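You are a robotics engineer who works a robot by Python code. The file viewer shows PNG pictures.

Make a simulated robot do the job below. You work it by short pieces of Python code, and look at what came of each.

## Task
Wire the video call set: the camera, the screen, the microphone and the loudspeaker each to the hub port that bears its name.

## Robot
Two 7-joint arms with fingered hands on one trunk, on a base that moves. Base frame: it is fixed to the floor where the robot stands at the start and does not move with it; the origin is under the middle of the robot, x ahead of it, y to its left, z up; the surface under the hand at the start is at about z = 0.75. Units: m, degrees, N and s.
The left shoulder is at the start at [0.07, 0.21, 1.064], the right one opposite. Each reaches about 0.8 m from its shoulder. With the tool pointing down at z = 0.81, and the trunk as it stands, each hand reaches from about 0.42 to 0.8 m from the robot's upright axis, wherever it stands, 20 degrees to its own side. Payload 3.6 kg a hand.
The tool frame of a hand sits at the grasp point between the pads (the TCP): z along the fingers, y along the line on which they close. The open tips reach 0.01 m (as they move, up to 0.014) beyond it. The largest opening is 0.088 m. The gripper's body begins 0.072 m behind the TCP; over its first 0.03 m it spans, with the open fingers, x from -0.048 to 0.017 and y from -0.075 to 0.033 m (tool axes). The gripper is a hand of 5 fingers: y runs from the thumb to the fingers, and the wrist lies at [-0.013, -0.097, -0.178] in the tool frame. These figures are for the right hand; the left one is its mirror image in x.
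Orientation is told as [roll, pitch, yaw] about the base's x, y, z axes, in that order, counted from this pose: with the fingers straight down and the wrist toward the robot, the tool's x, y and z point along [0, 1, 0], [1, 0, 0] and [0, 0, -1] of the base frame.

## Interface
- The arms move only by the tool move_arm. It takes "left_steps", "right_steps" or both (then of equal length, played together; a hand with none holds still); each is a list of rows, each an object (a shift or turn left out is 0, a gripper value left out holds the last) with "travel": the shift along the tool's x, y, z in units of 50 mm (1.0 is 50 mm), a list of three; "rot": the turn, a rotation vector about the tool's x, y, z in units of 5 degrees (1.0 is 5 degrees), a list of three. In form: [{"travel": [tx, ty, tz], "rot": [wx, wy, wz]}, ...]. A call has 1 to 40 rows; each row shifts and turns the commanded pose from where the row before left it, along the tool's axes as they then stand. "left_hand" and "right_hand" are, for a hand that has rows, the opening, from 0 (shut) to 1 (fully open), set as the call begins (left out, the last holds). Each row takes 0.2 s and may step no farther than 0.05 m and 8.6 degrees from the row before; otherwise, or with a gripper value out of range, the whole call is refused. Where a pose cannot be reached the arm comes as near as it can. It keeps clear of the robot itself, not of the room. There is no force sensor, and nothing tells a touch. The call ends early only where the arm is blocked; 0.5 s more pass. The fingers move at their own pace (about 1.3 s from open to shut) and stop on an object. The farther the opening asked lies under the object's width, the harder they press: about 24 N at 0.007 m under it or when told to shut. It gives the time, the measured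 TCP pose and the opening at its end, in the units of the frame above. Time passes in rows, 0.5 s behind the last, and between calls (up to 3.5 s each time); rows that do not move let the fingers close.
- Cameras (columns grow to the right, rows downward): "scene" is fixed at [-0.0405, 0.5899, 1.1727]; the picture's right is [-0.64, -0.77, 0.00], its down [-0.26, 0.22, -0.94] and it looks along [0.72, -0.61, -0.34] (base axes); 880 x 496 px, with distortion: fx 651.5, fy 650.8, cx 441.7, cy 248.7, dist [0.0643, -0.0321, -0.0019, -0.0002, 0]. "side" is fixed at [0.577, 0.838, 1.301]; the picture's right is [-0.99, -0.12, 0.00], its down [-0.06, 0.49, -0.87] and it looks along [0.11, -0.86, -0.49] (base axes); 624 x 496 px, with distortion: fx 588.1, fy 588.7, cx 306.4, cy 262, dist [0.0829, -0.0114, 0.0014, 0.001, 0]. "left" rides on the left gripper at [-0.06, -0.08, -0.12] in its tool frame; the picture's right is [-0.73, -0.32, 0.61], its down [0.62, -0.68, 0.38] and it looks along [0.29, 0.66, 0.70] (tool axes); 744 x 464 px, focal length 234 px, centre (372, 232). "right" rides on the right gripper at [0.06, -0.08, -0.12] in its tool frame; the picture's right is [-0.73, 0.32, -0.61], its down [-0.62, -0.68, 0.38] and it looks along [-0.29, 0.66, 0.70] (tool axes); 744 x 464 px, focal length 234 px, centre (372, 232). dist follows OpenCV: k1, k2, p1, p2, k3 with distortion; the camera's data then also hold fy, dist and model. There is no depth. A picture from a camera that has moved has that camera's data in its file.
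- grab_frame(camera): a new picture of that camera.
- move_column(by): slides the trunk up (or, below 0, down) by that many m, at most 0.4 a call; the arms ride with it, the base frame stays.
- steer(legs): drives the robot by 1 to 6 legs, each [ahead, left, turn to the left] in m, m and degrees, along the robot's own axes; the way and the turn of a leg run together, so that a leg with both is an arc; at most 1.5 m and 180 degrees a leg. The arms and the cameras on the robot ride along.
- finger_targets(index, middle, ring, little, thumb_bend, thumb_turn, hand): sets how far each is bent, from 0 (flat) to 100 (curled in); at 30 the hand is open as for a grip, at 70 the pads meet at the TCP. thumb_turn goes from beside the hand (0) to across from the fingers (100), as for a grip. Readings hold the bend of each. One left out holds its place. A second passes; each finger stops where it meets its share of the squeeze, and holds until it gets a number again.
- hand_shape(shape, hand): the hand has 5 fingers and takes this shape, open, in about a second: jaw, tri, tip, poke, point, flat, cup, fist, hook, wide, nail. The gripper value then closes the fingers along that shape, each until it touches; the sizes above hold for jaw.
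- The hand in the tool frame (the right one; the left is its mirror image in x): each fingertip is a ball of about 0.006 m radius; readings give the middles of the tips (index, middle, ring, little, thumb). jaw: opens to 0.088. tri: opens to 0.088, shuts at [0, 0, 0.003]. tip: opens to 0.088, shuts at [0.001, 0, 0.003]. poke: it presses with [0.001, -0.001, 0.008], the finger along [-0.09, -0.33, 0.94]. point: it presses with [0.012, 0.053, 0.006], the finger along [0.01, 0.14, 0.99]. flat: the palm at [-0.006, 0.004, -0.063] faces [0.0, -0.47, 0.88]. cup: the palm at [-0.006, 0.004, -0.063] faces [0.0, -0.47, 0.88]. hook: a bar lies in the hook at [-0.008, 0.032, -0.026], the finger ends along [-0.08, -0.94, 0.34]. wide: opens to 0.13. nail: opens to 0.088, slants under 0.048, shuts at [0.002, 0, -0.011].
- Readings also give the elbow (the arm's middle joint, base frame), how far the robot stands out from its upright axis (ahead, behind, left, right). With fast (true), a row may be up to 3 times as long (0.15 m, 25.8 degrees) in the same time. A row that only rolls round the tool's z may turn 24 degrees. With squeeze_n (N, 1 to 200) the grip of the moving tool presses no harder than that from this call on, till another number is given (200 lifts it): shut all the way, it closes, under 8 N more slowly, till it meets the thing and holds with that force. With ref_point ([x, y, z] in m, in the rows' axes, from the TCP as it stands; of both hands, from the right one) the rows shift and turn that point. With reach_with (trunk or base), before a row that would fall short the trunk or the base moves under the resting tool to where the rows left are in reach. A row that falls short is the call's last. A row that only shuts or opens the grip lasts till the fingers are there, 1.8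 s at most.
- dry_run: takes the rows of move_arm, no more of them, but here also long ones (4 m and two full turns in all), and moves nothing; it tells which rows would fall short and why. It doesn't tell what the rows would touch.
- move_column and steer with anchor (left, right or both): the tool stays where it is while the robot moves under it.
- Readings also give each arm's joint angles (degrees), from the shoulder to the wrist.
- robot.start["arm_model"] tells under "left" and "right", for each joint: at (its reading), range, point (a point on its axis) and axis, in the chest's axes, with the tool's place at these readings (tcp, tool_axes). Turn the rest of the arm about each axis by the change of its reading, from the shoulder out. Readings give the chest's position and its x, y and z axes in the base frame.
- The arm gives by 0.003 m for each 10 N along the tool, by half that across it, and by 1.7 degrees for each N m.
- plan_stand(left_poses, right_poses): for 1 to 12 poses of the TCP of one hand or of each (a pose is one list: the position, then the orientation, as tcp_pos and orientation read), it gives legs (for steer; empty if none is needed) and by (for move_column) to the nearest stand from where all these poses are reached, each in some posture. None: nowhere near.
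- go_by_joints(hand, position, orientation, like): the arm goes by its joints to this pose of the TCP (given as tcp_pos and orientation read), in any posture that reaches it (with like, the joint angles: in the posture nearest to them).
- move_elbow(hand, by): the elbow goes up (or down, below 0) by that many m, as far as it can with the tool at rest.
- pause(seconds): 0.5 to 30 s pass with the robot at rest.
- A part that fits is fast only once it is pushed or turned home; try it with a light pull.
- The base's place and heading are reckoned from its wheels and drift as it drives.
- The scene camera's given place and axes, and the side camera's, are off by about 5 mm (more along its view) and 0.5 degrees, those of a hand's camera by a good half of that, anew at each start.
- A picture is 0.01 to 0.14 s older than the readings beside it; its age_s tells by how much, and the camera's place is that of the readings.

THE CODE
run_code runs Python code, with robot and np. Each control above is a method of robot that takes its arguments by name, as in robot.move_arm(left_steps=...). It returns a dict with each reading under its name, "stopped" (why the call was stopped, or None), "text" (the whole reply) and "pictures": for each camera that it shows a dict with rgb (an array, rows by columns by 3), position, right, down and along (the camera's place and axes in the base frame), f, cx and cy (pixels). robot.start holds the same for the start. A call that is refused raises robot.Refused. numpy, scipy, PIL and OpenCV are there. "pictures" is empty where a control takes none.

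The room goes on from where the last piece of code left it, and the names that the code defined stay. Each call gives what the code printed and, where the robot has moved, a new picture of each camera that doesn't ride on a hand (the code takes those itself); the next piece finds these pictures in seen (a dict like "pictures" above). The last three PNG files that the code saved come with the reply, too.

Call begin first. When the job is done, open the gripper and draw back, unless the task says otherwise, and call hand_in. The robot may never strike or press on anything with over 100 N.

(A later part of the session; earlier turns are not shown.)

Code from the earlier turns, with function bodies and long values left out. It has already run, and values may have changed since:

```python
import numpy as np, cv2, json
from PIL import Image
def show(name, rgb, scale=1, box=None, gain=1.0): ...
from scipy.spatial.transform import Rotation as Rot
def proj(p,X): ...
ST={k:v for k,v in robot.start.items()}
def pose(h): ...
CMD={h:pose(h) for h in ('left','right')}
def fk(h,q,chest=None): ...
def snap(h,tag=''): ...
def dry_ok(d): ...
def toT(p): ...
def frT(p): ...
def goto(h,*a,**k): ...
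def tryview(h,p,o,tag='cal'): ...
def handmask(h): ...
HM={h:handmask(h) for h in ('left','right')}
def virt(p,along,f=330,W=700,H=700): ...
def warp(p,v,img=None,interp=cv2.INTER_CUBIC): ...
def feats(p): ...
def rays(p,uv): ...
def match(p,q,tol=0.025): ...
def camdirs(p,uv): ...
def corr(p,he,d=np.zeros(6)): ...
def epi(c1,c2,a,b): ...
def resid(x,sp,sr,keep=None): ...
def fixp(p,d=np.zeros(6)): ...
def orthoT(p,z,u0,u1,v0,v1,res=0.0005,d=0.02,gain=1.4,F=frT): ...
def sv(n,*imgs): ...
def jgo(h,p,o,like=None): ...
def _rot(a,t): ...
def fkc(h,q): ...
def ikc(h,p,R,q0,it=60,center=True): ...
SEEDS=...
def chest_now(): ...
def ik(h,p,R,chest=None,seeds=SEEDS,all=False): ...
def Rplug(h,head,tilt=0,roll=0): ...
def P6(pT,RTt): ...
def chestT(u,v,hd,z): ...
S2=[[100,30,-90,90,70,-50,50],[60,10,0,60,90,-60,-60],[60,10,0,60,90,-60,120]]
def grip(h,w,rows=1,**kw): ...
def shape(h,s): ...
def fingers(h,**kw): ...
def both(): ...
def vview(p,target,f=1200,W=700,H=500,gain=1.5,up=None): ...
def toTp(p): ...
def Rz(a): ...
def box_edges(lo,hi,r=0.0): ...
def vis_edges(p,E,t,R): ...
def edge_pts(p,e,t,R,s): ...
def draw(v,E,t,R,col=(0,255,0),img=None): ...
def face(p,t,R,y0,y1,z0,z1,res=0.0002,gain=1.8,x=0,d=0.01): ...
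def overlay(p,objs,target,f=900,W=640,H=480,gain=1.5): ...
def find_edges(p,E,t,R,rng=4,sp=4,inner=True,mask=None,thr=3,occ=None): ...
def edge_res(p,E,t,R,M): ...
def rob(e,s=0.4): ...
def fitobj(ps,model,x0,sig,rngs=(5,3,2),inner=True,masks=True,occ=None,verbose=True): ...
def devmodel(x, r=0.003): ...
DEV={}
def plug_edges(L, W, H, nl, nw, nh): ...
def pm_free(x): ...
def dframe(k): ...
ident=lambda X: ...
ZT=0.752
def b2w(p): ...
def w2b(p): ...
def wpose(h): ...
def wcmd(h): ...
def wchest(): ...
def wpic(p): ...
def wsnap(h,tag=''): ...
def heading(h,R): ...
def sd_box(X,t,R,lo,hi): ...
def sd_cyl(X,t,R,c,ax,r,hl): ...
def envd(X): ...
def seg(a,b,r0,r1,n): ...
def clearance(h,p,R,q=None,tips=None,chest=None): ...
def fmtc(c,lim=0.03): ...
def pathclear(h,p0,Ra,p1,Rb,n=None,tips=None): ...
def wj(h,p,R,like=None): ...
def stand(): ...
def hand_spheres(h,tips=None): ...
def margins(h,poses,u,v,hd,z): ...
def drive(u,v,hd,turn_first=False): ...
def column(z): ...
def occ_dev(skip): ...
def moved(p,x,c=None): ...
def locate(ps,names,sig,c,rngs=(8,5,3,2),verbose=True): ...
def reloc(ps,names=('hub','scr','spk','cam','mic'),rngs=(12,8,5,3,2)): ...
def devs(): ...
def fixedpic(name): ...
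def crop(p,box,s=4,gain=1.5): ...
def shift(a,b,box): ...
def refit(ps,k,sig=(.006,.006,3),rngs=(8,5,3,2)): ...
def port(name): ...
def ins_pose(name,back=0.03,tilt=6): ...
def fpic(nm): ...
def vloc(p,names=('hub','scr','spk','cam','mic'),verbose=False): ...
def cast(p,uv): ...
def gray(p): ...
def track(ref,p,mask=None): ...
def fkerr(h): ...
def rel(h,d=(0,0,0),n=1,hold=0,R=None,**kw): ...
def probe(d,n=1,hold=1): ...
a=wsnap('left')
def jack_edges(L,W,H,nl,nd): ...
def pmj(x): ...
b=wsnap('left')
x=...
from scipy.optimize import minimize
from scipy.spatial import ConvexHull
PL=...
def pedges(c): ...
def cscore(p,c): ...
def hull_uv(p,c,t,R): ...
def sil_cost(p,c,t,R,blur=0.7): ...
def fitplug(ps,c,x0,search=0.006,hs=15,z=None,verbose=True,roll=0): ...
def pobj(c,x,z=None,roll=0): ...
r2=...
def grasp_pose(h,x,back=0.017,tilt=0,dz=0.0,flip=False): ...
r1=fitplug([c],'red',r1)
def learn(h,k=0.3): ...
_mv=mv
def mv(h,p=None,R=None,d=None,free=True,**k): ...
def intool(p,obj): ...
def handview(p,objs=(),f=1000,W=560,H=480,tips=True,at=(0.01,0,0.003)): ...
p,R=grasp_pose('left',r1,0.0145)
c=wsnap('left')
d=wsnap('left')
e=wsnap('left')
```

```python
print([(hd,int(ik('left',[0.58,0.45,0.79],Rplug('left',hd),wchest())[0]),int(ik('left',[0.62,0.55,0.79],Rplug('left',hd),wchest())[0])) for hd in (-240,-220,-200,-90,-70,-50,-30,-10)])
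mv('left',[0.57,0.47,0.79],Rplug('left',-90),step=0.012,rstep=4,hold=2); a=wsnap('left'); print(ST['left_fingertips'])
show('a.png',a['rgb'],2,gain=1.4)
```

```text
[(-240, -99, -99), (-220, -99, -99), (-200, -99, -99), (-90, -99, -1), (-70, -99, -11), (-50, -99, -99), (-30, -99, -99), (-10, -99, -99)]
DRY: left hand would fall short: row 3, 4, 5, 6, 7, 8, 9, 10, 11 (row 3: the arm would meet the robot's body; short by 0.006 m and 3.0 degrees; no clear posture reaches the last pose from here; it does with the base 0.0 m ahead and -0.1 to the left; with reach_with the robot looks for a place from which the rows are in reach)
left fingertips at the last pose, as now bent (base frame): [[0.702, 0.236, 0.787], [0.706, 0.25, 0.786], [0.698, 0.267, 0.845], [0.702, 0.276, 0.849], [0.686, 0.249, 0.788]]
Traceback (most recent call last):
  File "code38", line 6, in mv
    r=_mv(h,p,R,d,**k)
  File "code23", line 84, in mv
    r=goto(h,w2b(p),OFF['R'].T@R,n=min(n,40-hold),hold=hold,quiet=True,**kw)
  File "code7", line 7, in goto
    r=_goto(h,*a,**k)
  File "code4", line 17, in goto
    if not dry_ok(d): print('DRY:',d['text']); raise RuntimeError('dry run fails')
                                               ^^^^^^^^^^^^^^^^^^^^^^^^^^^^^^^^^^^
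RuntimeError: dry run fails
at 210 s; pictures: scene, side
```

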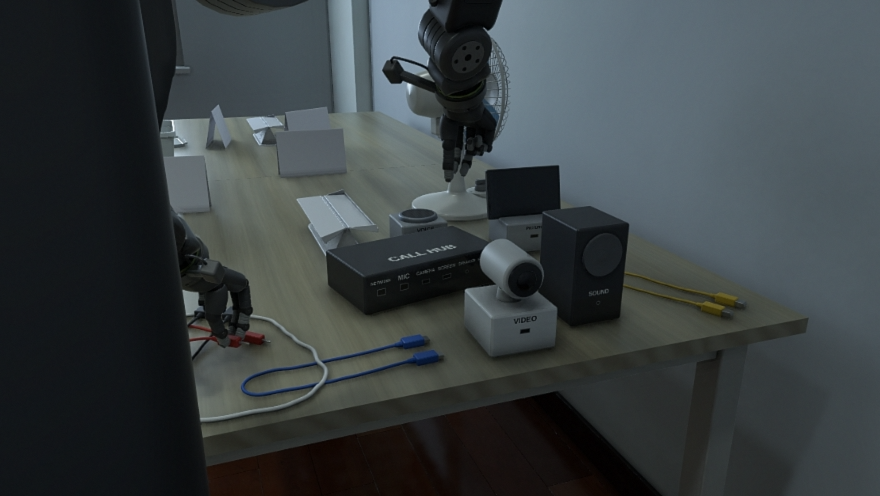

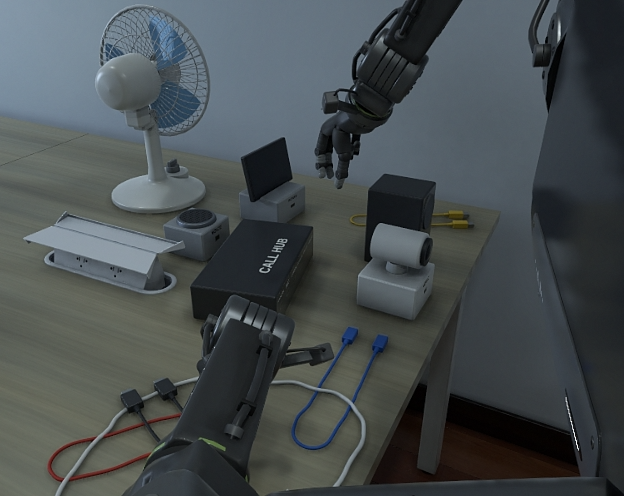

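```python
mv('left',[0.56,0.555,0.783],Rplug('left',-112),step=0.012,rstep=4)
mv('left',[0.56,0.555,0.7625],Rplug('left',-112),step=0.006,ignore=('table',),free=False,hold=2)
grip('left',0.024)
mv('left',d=[0,0,0.08],ignore=('table',),hold=2); a=wsnap('left')
r1=fitplug([a],'red',[0.555,0.542,-112]); r2=fitplug([a],'red',r2)
show('a.png',a['rgb'],2,gain=1.4)
mv('left',[0.62,0.80,1.0],Rplug('left',-100))
mv('left',[0.58,1.08,1.05],Rplug('left',-80))
```

```text
left at [0.5615 0.5542 0.7839] hd -112.1 err [ 1.5 -0.8  0.9] [-0.1  0.  -0.1] marg 12 | 
left at [0.5612 0.5548 0.7616] hd -112.1 err [ 1.2 -0.2 -0.9] [ 0.   0.  -0.1] marg 11 | table-middle 0
left width 0.0223 bend [59.0, 59.0, 96.0, 97.0, 60.0, 100.0] 
   tips mm [[-6.5, 16.6, 3.1], [8.2, 17.9, 3.8], [20.2, -5.9, -47.9], [30.6, -6.8, -51.7], [0.1, -18.9, 2.6]]
left at [0.5598 0.5534 0.8429] hd -112.1 err [-0.2 -1.6  0.4] [-0.1  0.  -0.1] marg 9 | 
red sil [0.5479 0.5439] -123.0 edge [   0.5473    0.5432 -122.9167]
red sil [0.5945 0.4962] -133.4 edge [   0.5939    0.4956 -134.1603]
left at [0.6203 0.7995 0.9977] hd -100.0 err [ 0.3 -0.5 -2.3] [-0.  -0.1 -0. ] marg 11 | 
left at [0.5794 1.0812 1.0508] hd -80.0 err [-0.6  1.2  0.8] [ 0.1 -0.1 -0. ] marg 16 |
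at 223 s; pictures: scene, side, a.png
```

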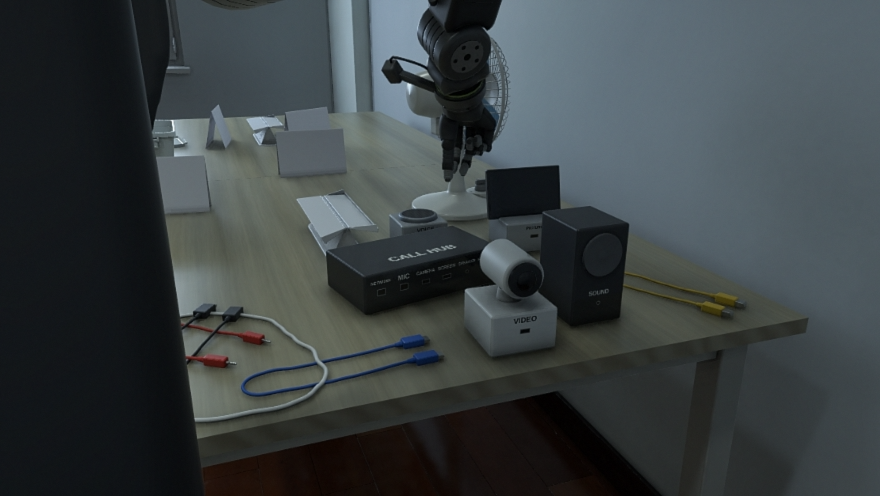

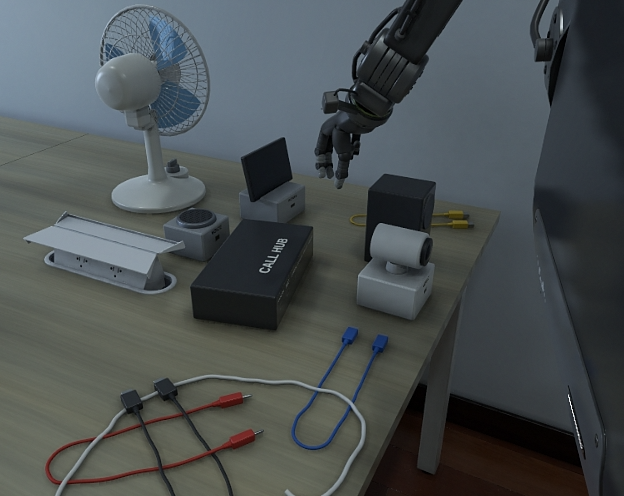

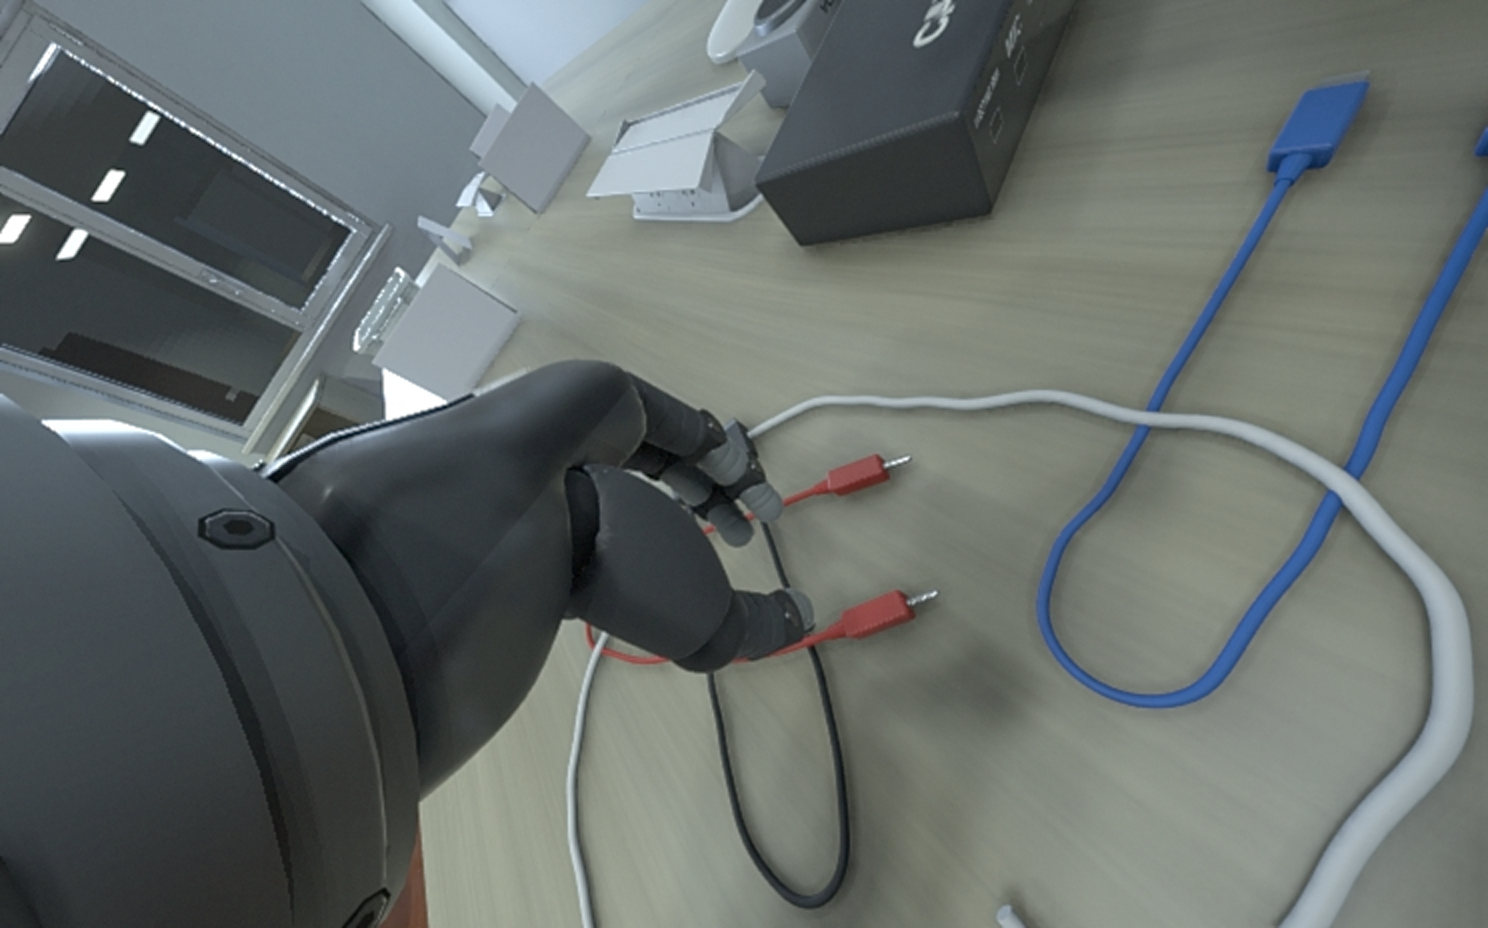

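```python
def best(h,p,R,st=None): return int(ik(h,p,R,chestT(*st) if st else wchest(),SEEDS[:3]+S2[1:])[0])
print([(hd,best('right',[0.556,0.557,0.762],Rplug('right',hd,5))) for hd in (200,215,225,237,250)])
for st in ((0.13,0.55,15,1.22),(0.13,0.6,30,1.22),(0.18,0.55,30,1.22),(0.2,0.68,30,1.22),(0.2,0.5,15,1.22)):
    print(st,best('right',[0.556,0.557,0.762],Rplug('right',237,5),st),best('right',*ins_pose('SPEAKER'),st))
```

```text
[(200, 35), (215, 27), (225, 23), (237, 19), (250, 15)]
(0.13, 0.55, 15, 1.22) 21 12
(0.13, 0.6, 30, 1.22) 25 23
(0.18, 0.55, 30, 1.22) 31 11
(0.2, 0.68, 30, 1.22) 29 14
(0.2, 0.5, 15, 1.22) 27 5
at 223 s; pictures: none, as the robot has not moved
```

```python
HV=[]
for p,R in (([0.61,0.20,0.90],Rplug('right',100,0)),([0.615,0.16,0.84],Rplug('right',120,0)),([0.60,0.27,0.84],Rplug('right',150,0)),([0.61,0.22,0.84],Rplug('right',70,0)),([0.58,0.32,0.85],Rplug('right',45,10))):
    try: mv('right',p,R,hold=3,minc=0.008)
    except RuntimeError as e:
        if 'stopped' in str(e): raise
        continue
    HV.append(vloc(wsnap('right'),verbose=True))
Image.fromarray(np.vstack([face(p,*dframe('hub'),-0.13,0.13,0.765,0.82,res=0.0002) for p in HV])).save('a.png')
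```

```text
right at [0.6096 0.1994 0.8994] hd 100.0 err [-0.4 -0.6 -0.6] [ 0.1  0.3 -0. ] marg 39 | 
locate mm [ 0.28  1.22 -0.19] deg [ 0.09  0.02 -0.05] n 201 med 0.17
right at [0.6131 0.1609 0.8388] hd 119.8 err [-1.9  0.9 -1.2] [ 0.3  0.1 -0.2] marg 47 | 
locate mm [-0.73  1.82  0.18] deg [ 0.07 -0.05  0.08] n 153 med 0.09
right at [0.5996 0.2679 0.839 ] hd 150.3 err [-0.4 -2.1 -1. ] [-0.1 -0.   0.3] marg 41 | 
locate mm [-0.56  0.69  0.92] deg [0.09 0.03 0.01] n 101 med 0.31
right at [0.6095 0.2199 0.8381] hd 70.2 err [-0.5 -0.1 -1.9] [0.1 0.1 0.2] marg 42 | 
locate mm [ 0.55  2.36 -0.59] deg [-0.02 -0.14 -0.  ] n 201 med 0.2
right at [0.581  0.3196 0.85  ] hd 45.0 err [ 1.  -0.4  0. ] [-0.1 -0.1 -0. ] marg 20 | 
locate mm [0.69 0.06 0.55] deg [-0.05 -0.07 -0.05] n 201 med 0.16
at 236 s; pictures: scene, side, a.png
```

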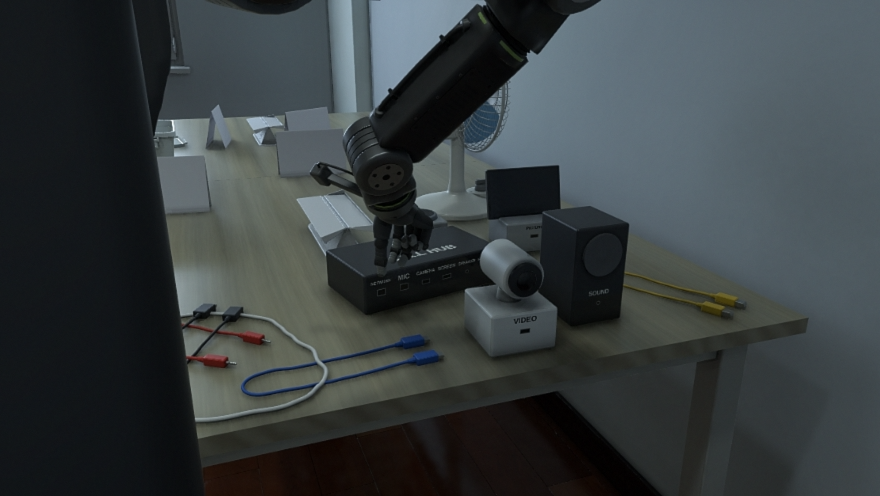

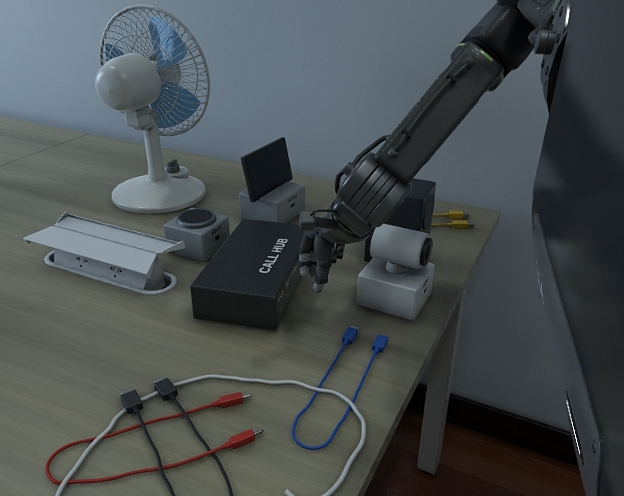

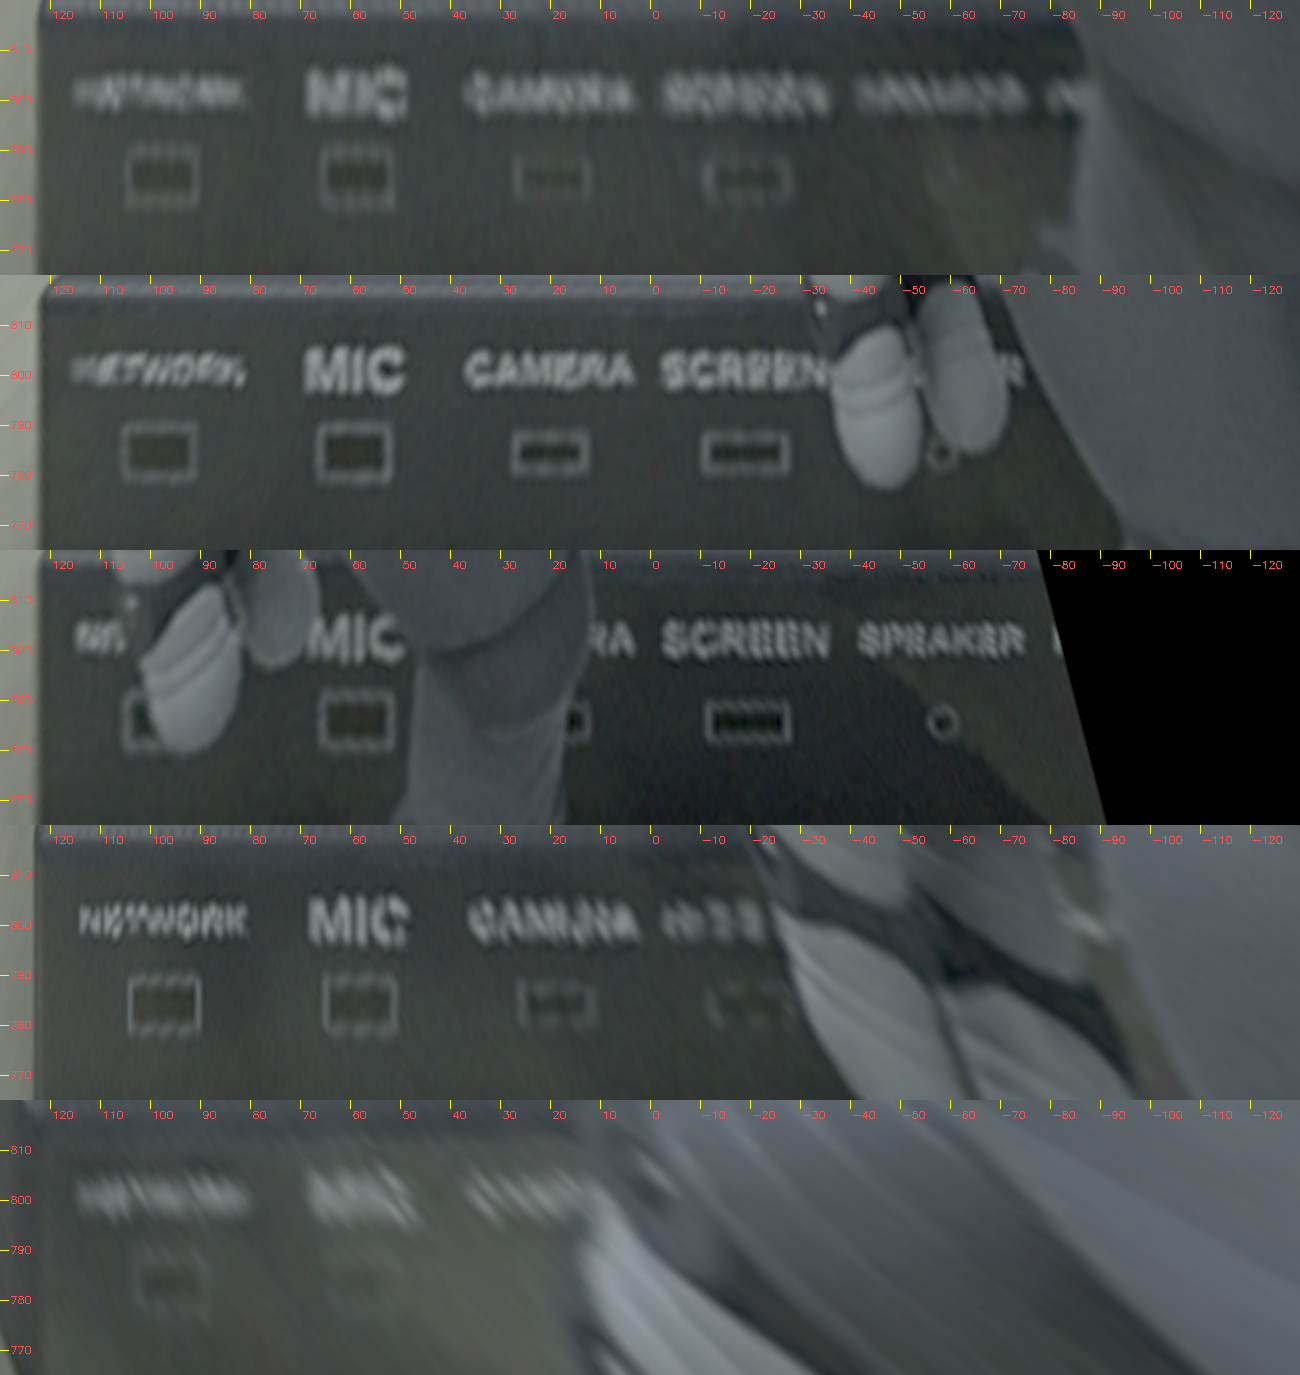

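```python
PORTY={'NETWORK':0.0976,'MIC':0.0586,'CAMERA':0.0196,'SCREEN':-0.0194,'SPEAKER':-0.0584}
def port(name):
    if name in PORTY: t,R=dframe('hub'); return t+R@[0,PORTY[name],0.7847],DEV['hub'][2]
    t,R=dframe(name); return t+R@[0,0,0.7847],DEV[name][2]
grip('right',0.024)
mv('right',[0.57,0.45,0.86],Rplug('right',140,0))
p,R=grasp_pose('right',r1,0.017,5)
mv('right',p+[0,0,0.05],R,hold=2); a=wsnap('right'); r1=fitplug([a],'red',r1)
p,R=grasp_pose('right',r1,0.017,5)
mv('right',p+[0,0,0.012],R,hold=2,ignore=('table',)); b=wsnap('right'); r1=fitplug([b],'red',r1)
sv('a.png',handview(a,[pobj('red',r1)],f=700),handview(b,[pobj('red',r1)]))
```

```text
right width 0.0217 bend [58.0, 59.0, 95.0, 96.0, 60.0, 100.0] 
   tips mm [[6.8, 18.3, 4.1], [-7.6, 18.4, 4.5], [-21.0, -6.2, -46.5], [-29.8, -7.9, -52.7], [-0.8, -18.5, 3.2]]
right at [0.5666 0.4512 0.8602] hd 140.1 err [-3.4  1.2  0.2] [0.1 0.1 0.1] marg 23 | 
right at [0.5554 0.558  0.8127] hd -122.7 err [-1.3  0.3  0.7] [-0.1 -0.2  0.2] marg -1 | 
red sil [0.5498 0.5466] -124.3 edge [   0.55      0.5467 -122.3702]
right at [0.5607 0.5623 0.774 ] hd -122.3 err [1.4 1.  0. ] [ 0. -0.  0.] marg -1 | table-middle 11
red sil [0.5506 0.5443] -119.0 edge [   0.5501    0.5445 -121.6059]
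at 250 s; pictures: scene, side, a.png
```

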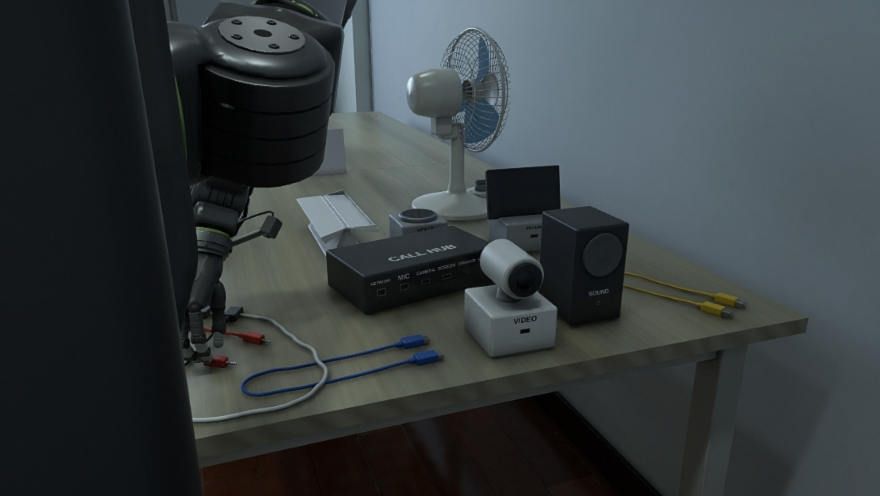

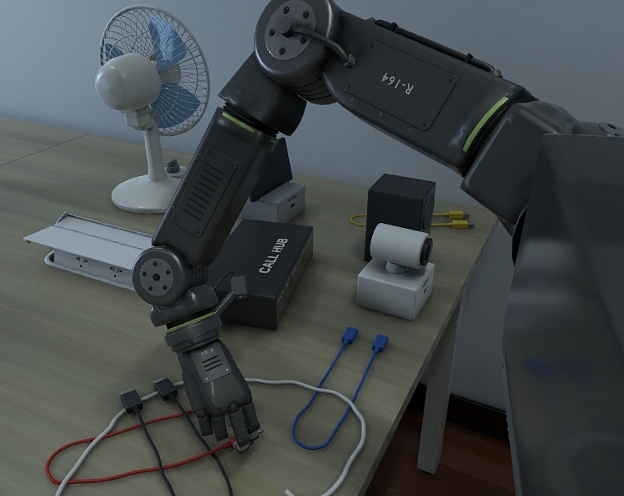

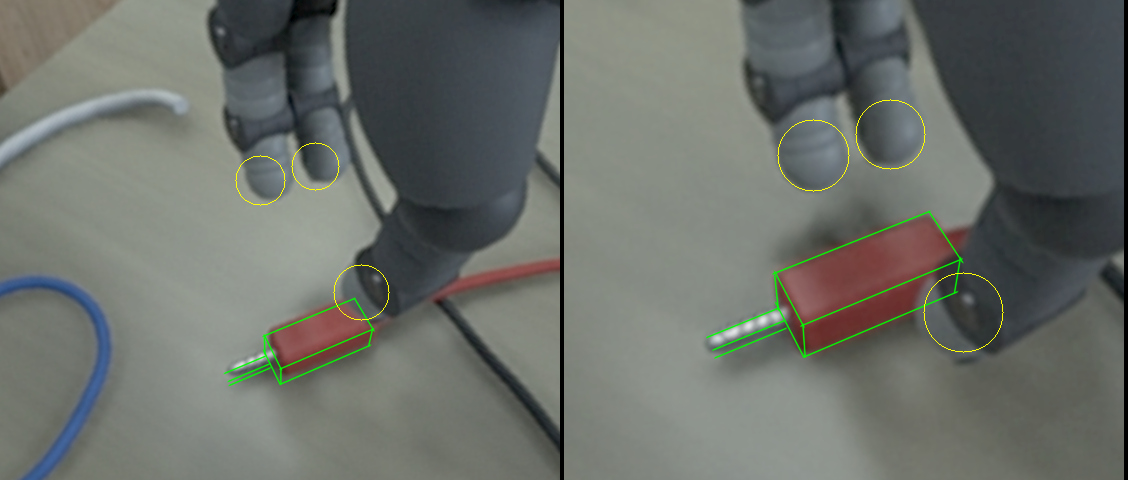

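```python
print(ST['right_joint angles'])
p,R=grasp_pose('right',r1,0.017,5)
mv('right',p+[0,0,0.0003],R,ignore=('table',),free=False,hold=2,step=0.005); c=wsnap('right'); x=fitplug([c],'red',r1,search=0.003,hs=0); print('in tool',intool(c,pobj('red',x))[0])
grip('right',0,squeeze_n=25); d=wsnap('right')
mv('right',d=[0,0,0.025],ignore=('table',),step=0.008,hold=2,free=False); e=wsnap('right'); print(ST['right_fingertips'])
sv('a.png',handview(c,[pobj('red',x)],W=500),handview(d,W=500),handview(e,W=500))
```

```text
[-67.3, 147.7, 19.4, 97.8, 162.0, -52.1, -128.9]
DRY: right hand would fall short: row 1, 2, 3 (row 1: joint 1, 2, 5 at its end (1 is at the shoulder); short by 0.004 m and 0.0 degrees; another posture of the arm reaches the last pose; with reach_with the robot looks for a place from which the rows are in reach)
right fingertips at the last pose, as now bent (base frame): [[0.698, 0.342, 0.758], [0.709, 0.351, 0.756], [0.739, 0.343, 0.805], [0.748, 0.349, 0.81], [0.727, 0.318, 0.758]]
Traceback (most recent call last):
  File "code38", line 6, in mv
    r=_mv(h,p,R,d,**k)
  File "code23", line 84, in mv
    r=goto(h,w2b(p),OFF['R'].T@R,n=min(n,40-hold),hold=hold,quiet=True,**kw)
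  File "code7", line 7, in goto
    r=_goto(h,*a,**k)
  File "code4", line 17, in goto
    if not dry_ok(d): print('DRY:',d['text']); raise RuntimeError('dry run fails')
                                               ^^^^^^^^^^^^^^^^^^^^^^^^^^^^^^^^^^^
RuntimeError: dry run fails
at 250 s; pictures: scene, side
```

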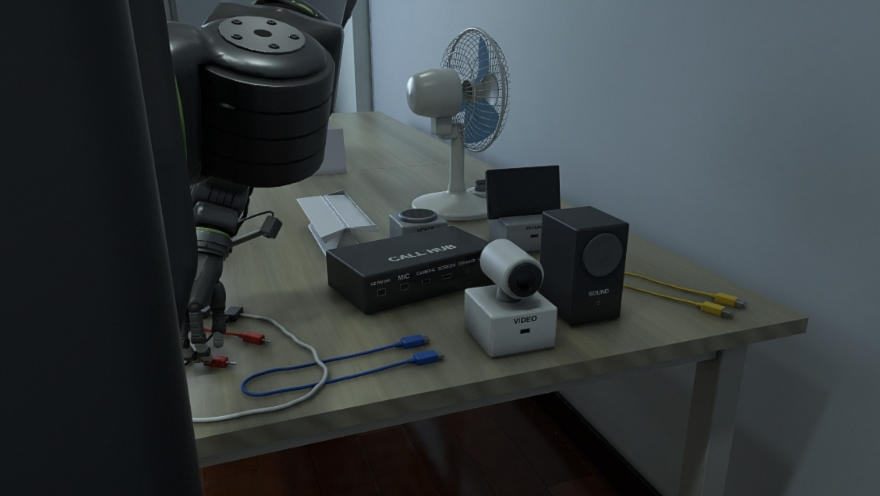

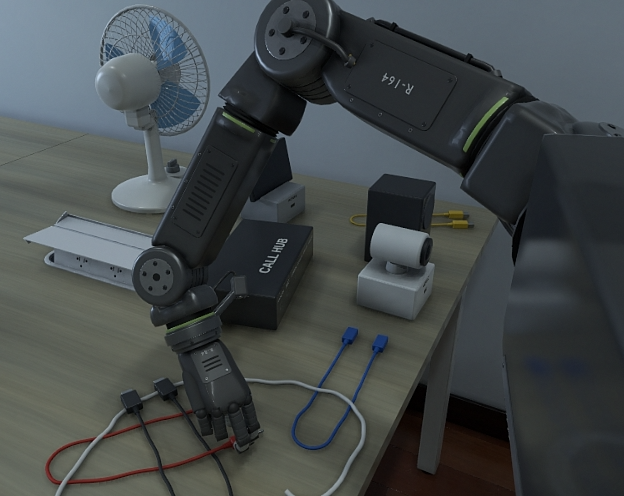

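```python
p,R=grasp_pose('right',r1,0.017,5)
mv('right',p+[0,0,0.16],R)
sol=ik('right',p+[0,0,0.16],R,wchest(),all=True); print([(round(m),q.round()) for m,q in sol])
sol=ik('right',p,R,wchest(),all=True); print([(round(m),q.round()) for m,q in sol])
print(ST['left_joint angles'],wpose('left')[0])
```

```text
right at [0.5606 0.5582 0.9205] hd -121.3 err [ 1.4 -1.  -1.5] [0.1 0.2 0.3] marg 8 | 
[(0, array([ 115.,   56., -125.,  106.,  137.,  -81.,  -97.])), (-2, array([ 110.,   58., -119.,  106.,  -45.,   83.,   85.])), (-3, array([ 109.,   58., -117.,  106.,  134.,  -84.,  -94.])), (-9, array([ 93.,  61., -96., 106., 127., -90., -88.])), (-92, array([  39.,   -5.,   17.,  106.,   43., -173.,  264.]))]
[(13, array([  89.,   52., -121.,   96.,  -54.,   68.,   75.])), (13, array([  89.,   52., -121.,   96.,  126.,  -68., -105.])), (12, array([  88.,   52., -120.,   96.,  125.,  -69., -105.])), (7, array([  78.,   55., -106.,   96.,  118.,  -74., -101.])), (-68, array([  22.,   -5.,   18.,   96.,   10., -149.,  224.]))]
[130.4, 61.9, -118.2, 108.9, 84.8, -63.5, 43.5] [0.5804 1.0817 1.0508]
at 253 s; pictures: scene, side
```

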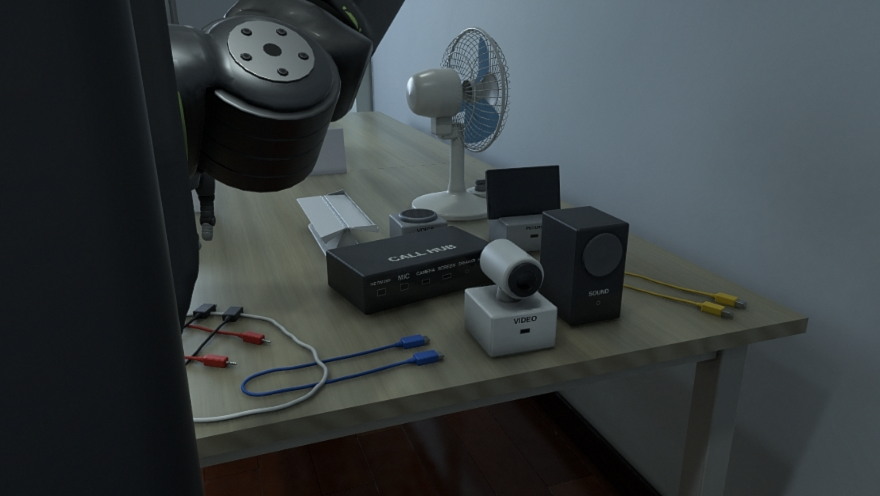

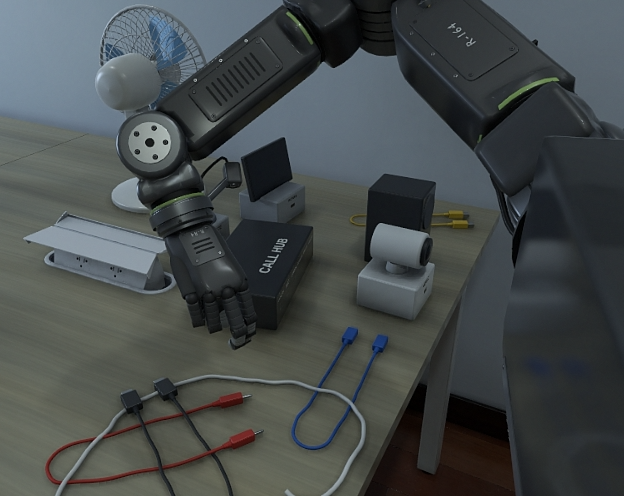

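```python
def Q(h='right'): return np.array(ST[h+'_joint angles'])
pp=np.array([0.61,0.56,0.93]);RR=Rplug('right',190,5)
m,q=ik('right',pp,RR,wchest(),seeds=[[100,45,-110,95,110,-60,-60]]); print(m,q)
wj('right',pp,RR,like=q)
mv('right',[0.60,0.56,0.82],Rplug('right',205,5)); print(Q())
mv('right',p+[0,0,0.025],R,hold=2); print(Q())
a=wsnap('right'); r1=fitplug([a],'red',r1)
```

```text
16.48227760526362 [ 105.5654   69.0738 -109.9065  106.4723  127.4487  -64.5177  -57.2138]
right at [0.765  0.3163 0.9301] [5.1, 0.1, 79.7] [100.5, 69.9, -103.8, 106.7, 125.4, -65.9, -56.0] elbow [0.5073, 0.0922, 1.1334] t 257.3
right at [0.5981 0.5605 0.8177] hd -155.2 err [-1.9  0.5 -2.3] [ 0.   0.1 -0.2] marg 20 | 
[  85.7   62.9 -107.5   99.1  124.7  -61.1  -78.6]
right at [0.5596 0.5594 0.7881] hd -121.7 err [0.4 0.2 1.1] [ 0.2  0.1 -0.1] marg 8 | 
[  82.8   55.  -110.1   97.5  121.1  -73.  -101.5]
red sil [0.5509 0.5436] -120.2 edge [   0.5506    0.5443 -122.3056]
at 261 s; pictures: scene, side
```

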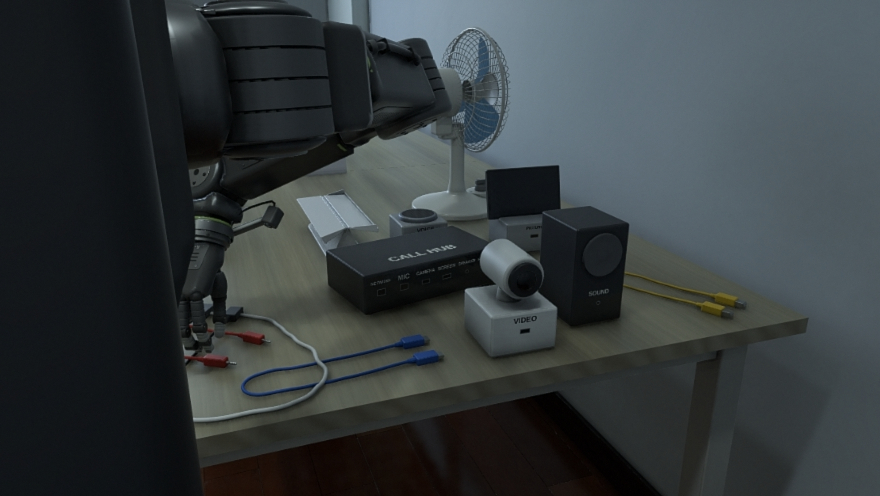

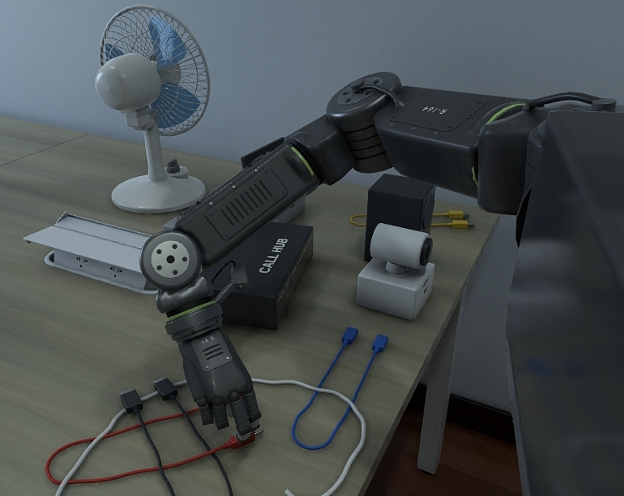

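```python
p,R=grasp_pose('right',r1,0.017,5)
mv('right',p+[0,0,0.008],R,ignore=('table',),hold=1,step=0.01)
mv('right',p+[0,0,0.0003],R,ignore=('table',),free=False,hold=2,step=0.004); c=wsnap('right'); x=fitplug([c],'red',r1,search=0.003,hs=0); print('in tool',intool(c,pobj('red',x))[0])
grip('right',0,squeeze_n=25); d=wsnap('right')
mv('right',d=[0,0,0.025],ignore=('table',),step=0.008,hold=2,free=False); e=wsnap('right'); print(ST['right_fingertips'])
sv('a.png',handview(c,[pobj('red',x)],W=500),handview(d,W=500),handview(e,W=500))
```

```text
right at [0.5612 0.5576 0.7717] hd -122.3 err [ 1.4 -1.3  1.7] [-0.1 -0.1 -0. ] marg 10 | table-middle 9
right at [0.561  0.5591 0.763 ] hd -122.3 err [1.1 0.2 0.7] [-0.1 -0.1 -0. ] marg 11 | table-middle -0
red sil [0.5501 0.5461] -124.8 edge [   0.5503    0.5457 -123.871 ]
in tool [16.5  1.9  7. ]
right width 0.0045 bend [67.0, 69.0, 97.0, 98.0, 66.0, 100.0] 
   tips mm [[6.0, 8.1, 4.1], [-8.8, 7.2, 3.1], [-20.9, -5.8, -48.6], [-30.9, -6.7, -53.7], [-1.3, -10.8, 2.0]]
right at [0.5599 0.5595 0.7878] hd -122.3 err [0.  0.6 0.5] [-0.1 -0.2 -0. ] marg 9 | 
[[0.006, 0.0081, 0.0041], [-0.0088, 0.0072, 0.0031], [-0.0209, -0.0051, -0.0543], [-0.031, -0.0048, -0.0589], [-0.0013, -0.0108, 0.002]]
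at 265 s; pictures: scene, side, a.png
```

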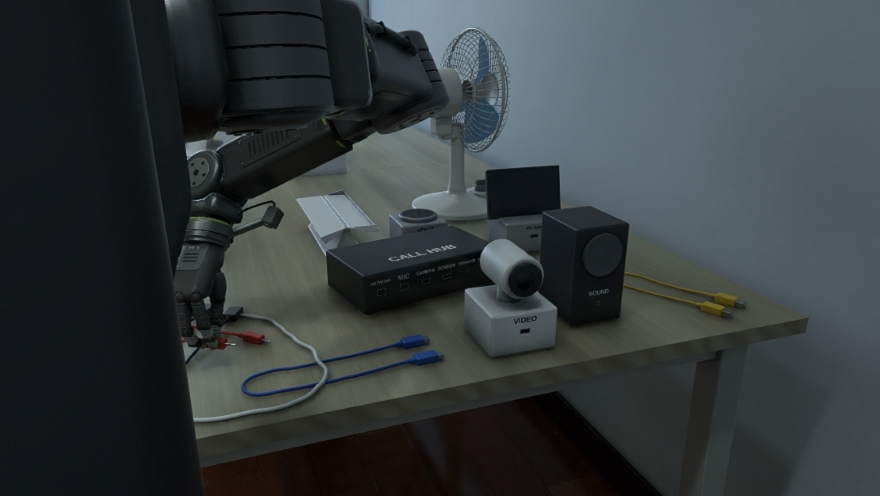

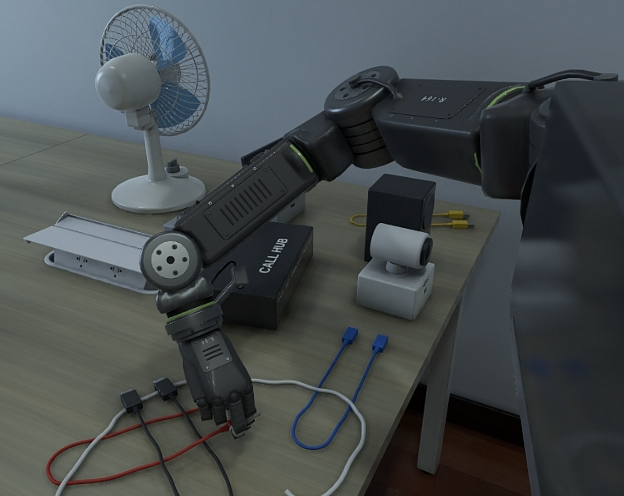

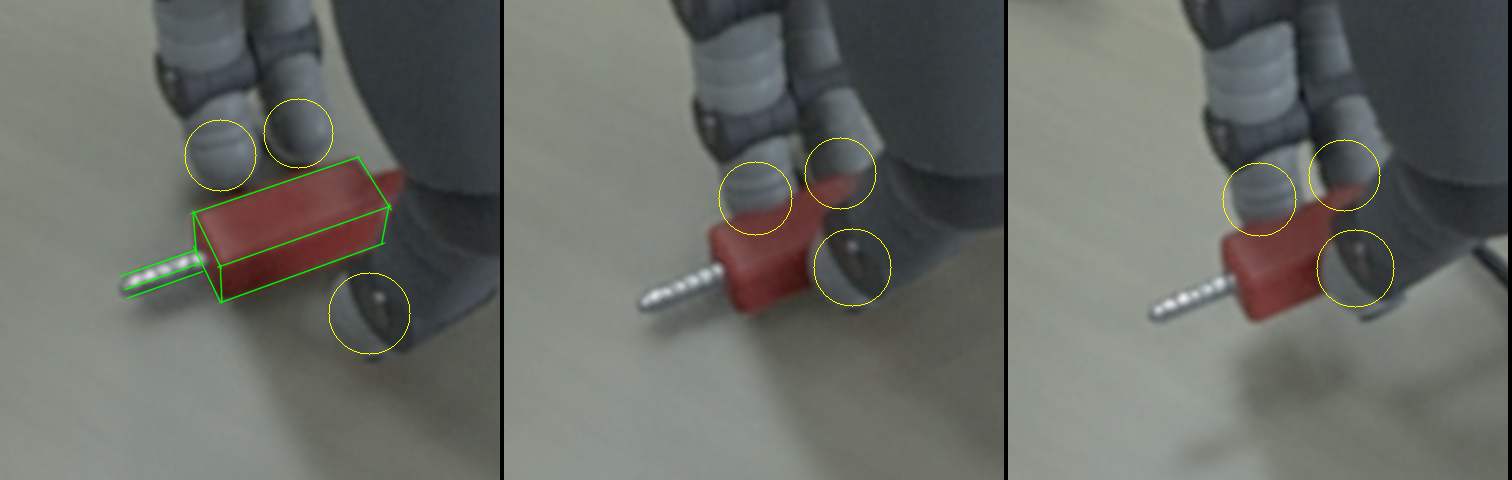

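```python
def camtool(h):
    s=1 if h=='right' else -1
    return np.array([0.06*s,-0.08,-0.12]),np.array([-0.29*s,0.66,0.70])
tgt=wpose('right')[0]
cands=[]
for hd in (-200,-170,-140,-110,-80):
  for tilt,roll in ((0,0),(20,0),(40,0),(0,30),(30,30),(0,-30)):
    R=Rplug('left',hd,tilt,roll)
    for az in range(60,240,20):
      for el in (15,30):
        for dist in (0.14,0.2):
            cpos=tgt+dist*np.array([np.cos(np.radians(az))*np.cos(np.radians(el)),np.sin(np.radians(az))*np.cos(np.radians(el)),np.sin(np.radians(el))])
            p=cpos-R@camtool('left')[0]
            if p[2]<0.775: continue
            dt=R.T@(tgt-cpos);c3=np.array([[-0.73,-0.32,0.61],[0.62,-0.68,0.38],[0.29,0.66,0.70]])@dt
            if c3[2]<0.05: continue
            uv=c3[:2]/c3[2]*234+[372,232]
            if not(30<uv[0]<714 and 30<uv[1]<434) or HM['left'][int(uv[1]),int(uv[0])]==0: continue
            S,_=hand_spheres('left');XL=S[:,:3]@R.T+p;S2_,_=hand_spheres('right');pr,Rr=wpose('right');XR=S2_[:,:3]@Rr.T+pr
            dd=(np.linalg.norm(XL[:,None]-XR[None],axis=2)-S[:,3,None]-S2_[None,:,3]).min()
            ce=min(v[0] for v in clearance('left',p,R).values())
            if dd>0.025 and ce>0.015: cands.append((hd,tilt,roll,az,el,dist,p,R,dd))
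print(len(cands))
ok=[]
for cnd in cands:
    m,q=ik('left',cnd[6],cnd[7],wchest(),seeds=[[80,40,-90,90,90,-50,0]])
    if m>8: ok.append((cnd,m,q)); print(cnd[:6],cnd[6],round(cnd[8],3),round(m),q.round())
```

```text
20
(-170, 0, 30, 80, 30, 0.2) [0.6715 0.6132 0.8239] 0.035 21 [ 58.  -2. -75.  51. 122. -44. -79.]
(-170, 0, 30, 160, 30, 0.2) [0.4787 0.5019 0.8239] 0.031 27 [ 52.   4. -93.  95.  55. -21.  -3.]
(-140, 0, 30, 100, 30, 0.14) [0.6679 0.6184 0.7939] 0.042 31 [ 54.   8. -86.  75.  36. -14.  21.]
(-140, 0, 30, 100, 30, 0.2) [0.6589 0.6696 0.8239] 0.071 41 [ 56.  18. -85.  87.  42. -17.  17.]
(-140, 0, 30, 120, 30, 0.2) [0.6023 0.649  0.8239] 0.025 43 [ 50.  20. -84.  99.  22. -25.  33.]
(-140, 30, 30, 80, 30, 0.2) [0.6714 0.6205 0.8118] 0.065 22 [ 52.  -1. -68.  48. 123. -43. -60.]
(-110, 0, 30, 120, 30, 0.14) [0.6413 0.6767 0.7939] 0.064 35 [ 36.  12. -74.  95. -15. -46.  59.]
(-110, 0, 30, 120, 30, 0.2) [0.6153 0.7217 0.8239] 0.1 31 [ 35.  22. -71. 109. -10. -50.  55.]
(-110, 0, 30, 140, 30, 0.14) [0.609  0.6496 0.7939] 0.027 31 [ 28.   9. -71.  99. -19. -50.  54.]
(-110, 0, 30, 140, 30, 0.2) [0.5692 0.683  0.8239] 0.049 26 [ 22.  16. -66. 114. -17. -55.  47.]
(-110, 30, 30, 100, 30, 0.2) [0.6551 0.6759 0.8118] 0.092 42 [ 45.  19. -76.  86.  29. -13.  47.]
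(-110, 30, 30, 120, 30, 0.2) [0.5986 0.6554 0.8118] 0.045 44 [ 38.  21. -75.  98.   9. -20.  62.]
(-80, 0, 30, 160, 30, 0.14) [0.5628 0.6825 0.7939] 0.048 16 [ -2.  -7. -54. 102. -57. -62.  54.]
(-80, 0, 30, 160, 30, 0.2) [0.514  0.7003 0.8239] 0.08 17 [-13.  -6. -54. 116. -60. -61.  45.]
(-80, 0, 30, 180, 30, 0.2) [0.5036 0.641  0.8239] 0.038 11 [-13. -12. -60. 108. -68. -64.  51.]
(-80, 30, 30, 140, 30, 0.2) [0.5628 0.6866 0.8118] 0.062 32 [  8.  14. -58. 112. -32. -45.  74.]
at 265 s; pictures: none, as the robot has not moved
```

```python
def occ_hand(h,tool,tips,margin=0.001):
    S,Nn=hand_spheres(h,tips);C=S[:,:3]@tool[1].T+tool[0];r=S[:,3]+margin
    def f(p,X):
        d=p['position']-X;L=np.linalg.norm(d);d=d/L;s=np.clip((C-X)@d,0,L)
        return bool((np.linalg.norm(C-(X+s[:,None]*d),axis=1)<r)[Nn!='hcam'].any())
    return f
def inhand_model(c,tool):
    E=pedges(c)
    def m(x): # mm, deg: x,y,z of the body's front, roll,pitch,yaw ; plug z up = -tool z
        Rt=Rot.from_euler('xyz',x[3:],degrees=True).as_matrix()@np.diag([1,-1,-1.])
        return E,tool[0]+tool[1]@(np.array(x[:3])*1e-3),tool[1]@Rt
    return m
def fit_inhand(p,c,x0,sig=(1.5,0.5,1.5,3,5,4),others=(),rngs=(3,2,1.5,1.25),verbose=True):
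    x0=np.array(x0,float)
    x=fitobj([p]+list(others),inhand_model(c,p['tool']),x0,sig,rngs=rngs,masks=False,occ=occ_hand(p['cam'],p['tool'],p['tips']),verbose=False)
    if verbose: print('in hand',x.round(2),'tip mid y',tipmid(p['tips']))
    return x
def tipmid(t): return round(float(((t[0,1]+t[1,1])/2+t[4,1])/2*1000),2)
xd=fit_inhand(d,'red',[16,-1.6,5.5,0,-5,0]); xe=fit_inhand(e,'red',[16,-1.6,7,0,-5,0])
sv('a.png',handview(d,[inhand_model('red',d['tool'])(xd)],f=1600,tips=False,at=(0.015,0,0.005)),handview(e,[inhand_model('red',e['tool'])(xe)],f=1600,tips=False,at=(0.015,0,0.005)))
```

```text
in hand [ 16.07  -1.37   6.92  -0.3  -14.77   5.42] tip mid y -1.58
in hand [14.74 -1.85  9.43  2.29 -8.1   0.17] tip mid y -1.58
at 265 s; pictures: a.png
```

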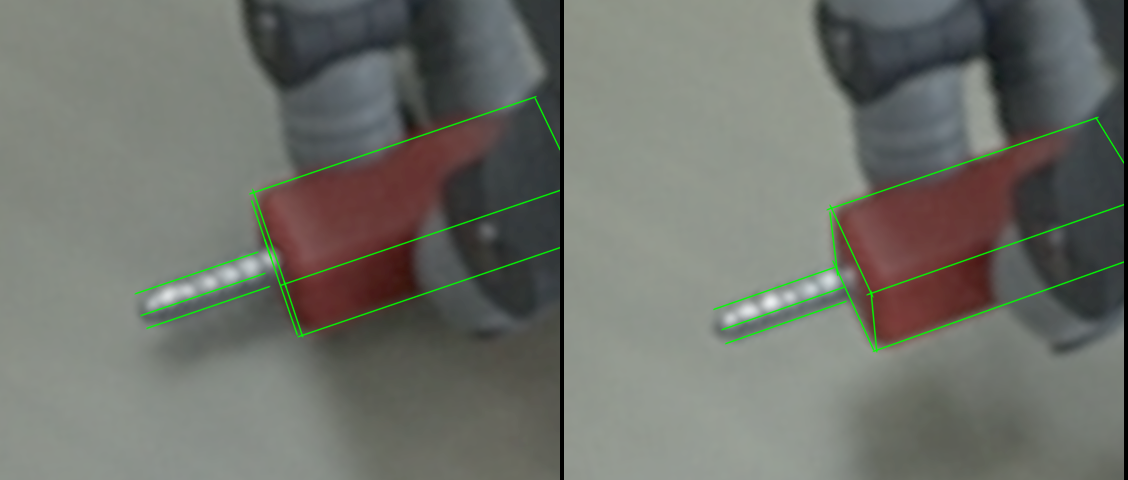

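```python
mv('right',p+[0,0,0.002],R,ignore=('table',),free=False,hold=2,step=0.006)
grip('right',0.022)
a=wsnap('right'); r1=fitplug([a],'red',r1,search=0.003,hs=0)
p,R=grasp_pose('right',r1,0.017,3)
for dz in (-0.001,-0.003):
    mv('right',p+[0,0,dz],R,ignore=('table',),free=False,hold=2,step=0.004); print((np.array(ST['right_fingertips'])*1000)[[0,1,4]].tolist())
c=wsnap('right'); x=fitplug([c],'red',r1,search=0.003,hs=0); print('in tool',intool(c,pobj('red',x))[0])
grip('right',0,squeeze_n=20); d=wsnap('right'); print(d['tool'][0])
mv('right',d=[0,0,0.025],ignore=('table',),step=0.008,hold=2,free=False); e=wsnap('right'); print(ST['right_fingertips'])
xe=fit_inhand(e,'red',[16,tipmid(e['tips']),5,0,-3,0],sig=(1.5,.5,1.5,3,3,2))
sv('a.png',handview(c,[pobj('red',x)],W=500),handview(d,W=500),handview(e,[inhand_model('red',e['tool'])(xe)],W=500))
```

```text
right at [0.434  0.5152 0.757 ] hd 100.3 err [ 8.1  6.3 11.1] [ 0.1 -0.9  0.3] marg 6 | table-index -1
STOPPED: stopped in row 1 (right hand): the arm was blocked; the commanded pose is now the measured one
right width 0.0217 bend [61.0, 63.0, 95.0, 96.0, 61.0, 100.0] 
   tips mm [[7.0, 17.4, 1.9], [-6.8, 15.1, 1.8], [-20.8, -6.1, -45.8], [-29.7, -7.0, -51.6], [-0.3, -15.7, 2.5]]
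red sil [0.5934 0.4975] -141.7 edge [   0.5922    0.4971 -142.7545]
right at [0.6062 0.5097 0.7765] hd -142.9 err [ 0.3  2.3 15.5] [-0.2 -1.  -0.1] marg 16 | table-thumb 16
[[6.4, 16.299999999999997, 2.8], [-7.1000000000000005, 17.4, 2.2], [-0.2, -16.9, 3.1]]
right at [0.6077 0.5093 0.7751] hd -142.9 err [ 1.8  1.9 16.1] [-0.2 -1.2 -0.1] marg 16 | table-thumb 14
[[6.4, 16.299999999999997, 2.8], [-7.1000000000000005, 17.4, 2.2], [-0.2, -16.9, 3.1]]
red sil [0.5976 0.4931] -140.2 edge [   0.5981    0.4936 -141.6735]
in tool [16.5 -6.4 18.3]
right width 0.0002 bend [70.0, 71.0, 96.0, 97.0, 70.0, 100.0] 
   tips mm [[7.0, 3.8, 2.8], [-5.8, 1.9, 3.1], [-21.3, -5.0, -47.8], [-30.0, -6.2, -52.7], [0.8, -1.0, 2.0]]
[0.6077 0.5097 0.7754]
right at [0.6072 0.5087 0.7999] hd -142.9 err [ 1.3  1.3 15.9] [-0.2 -1.2 -0.1] marg 15 | 
[[0.0071, -0.0021, -0.0004], [-0.0075, -0.0081, -0.0017], [-0.0215, -0.0041, -0.0535], [-0.0306, -0.0049, -0.0581], [0.0006, 0.0142, -0.0053]]
in hand [16.93  4.37  5.66  0.79 -3.22  1.59] tip mid y 4.55
at 287 s; pictures: scene, side, a.png
```

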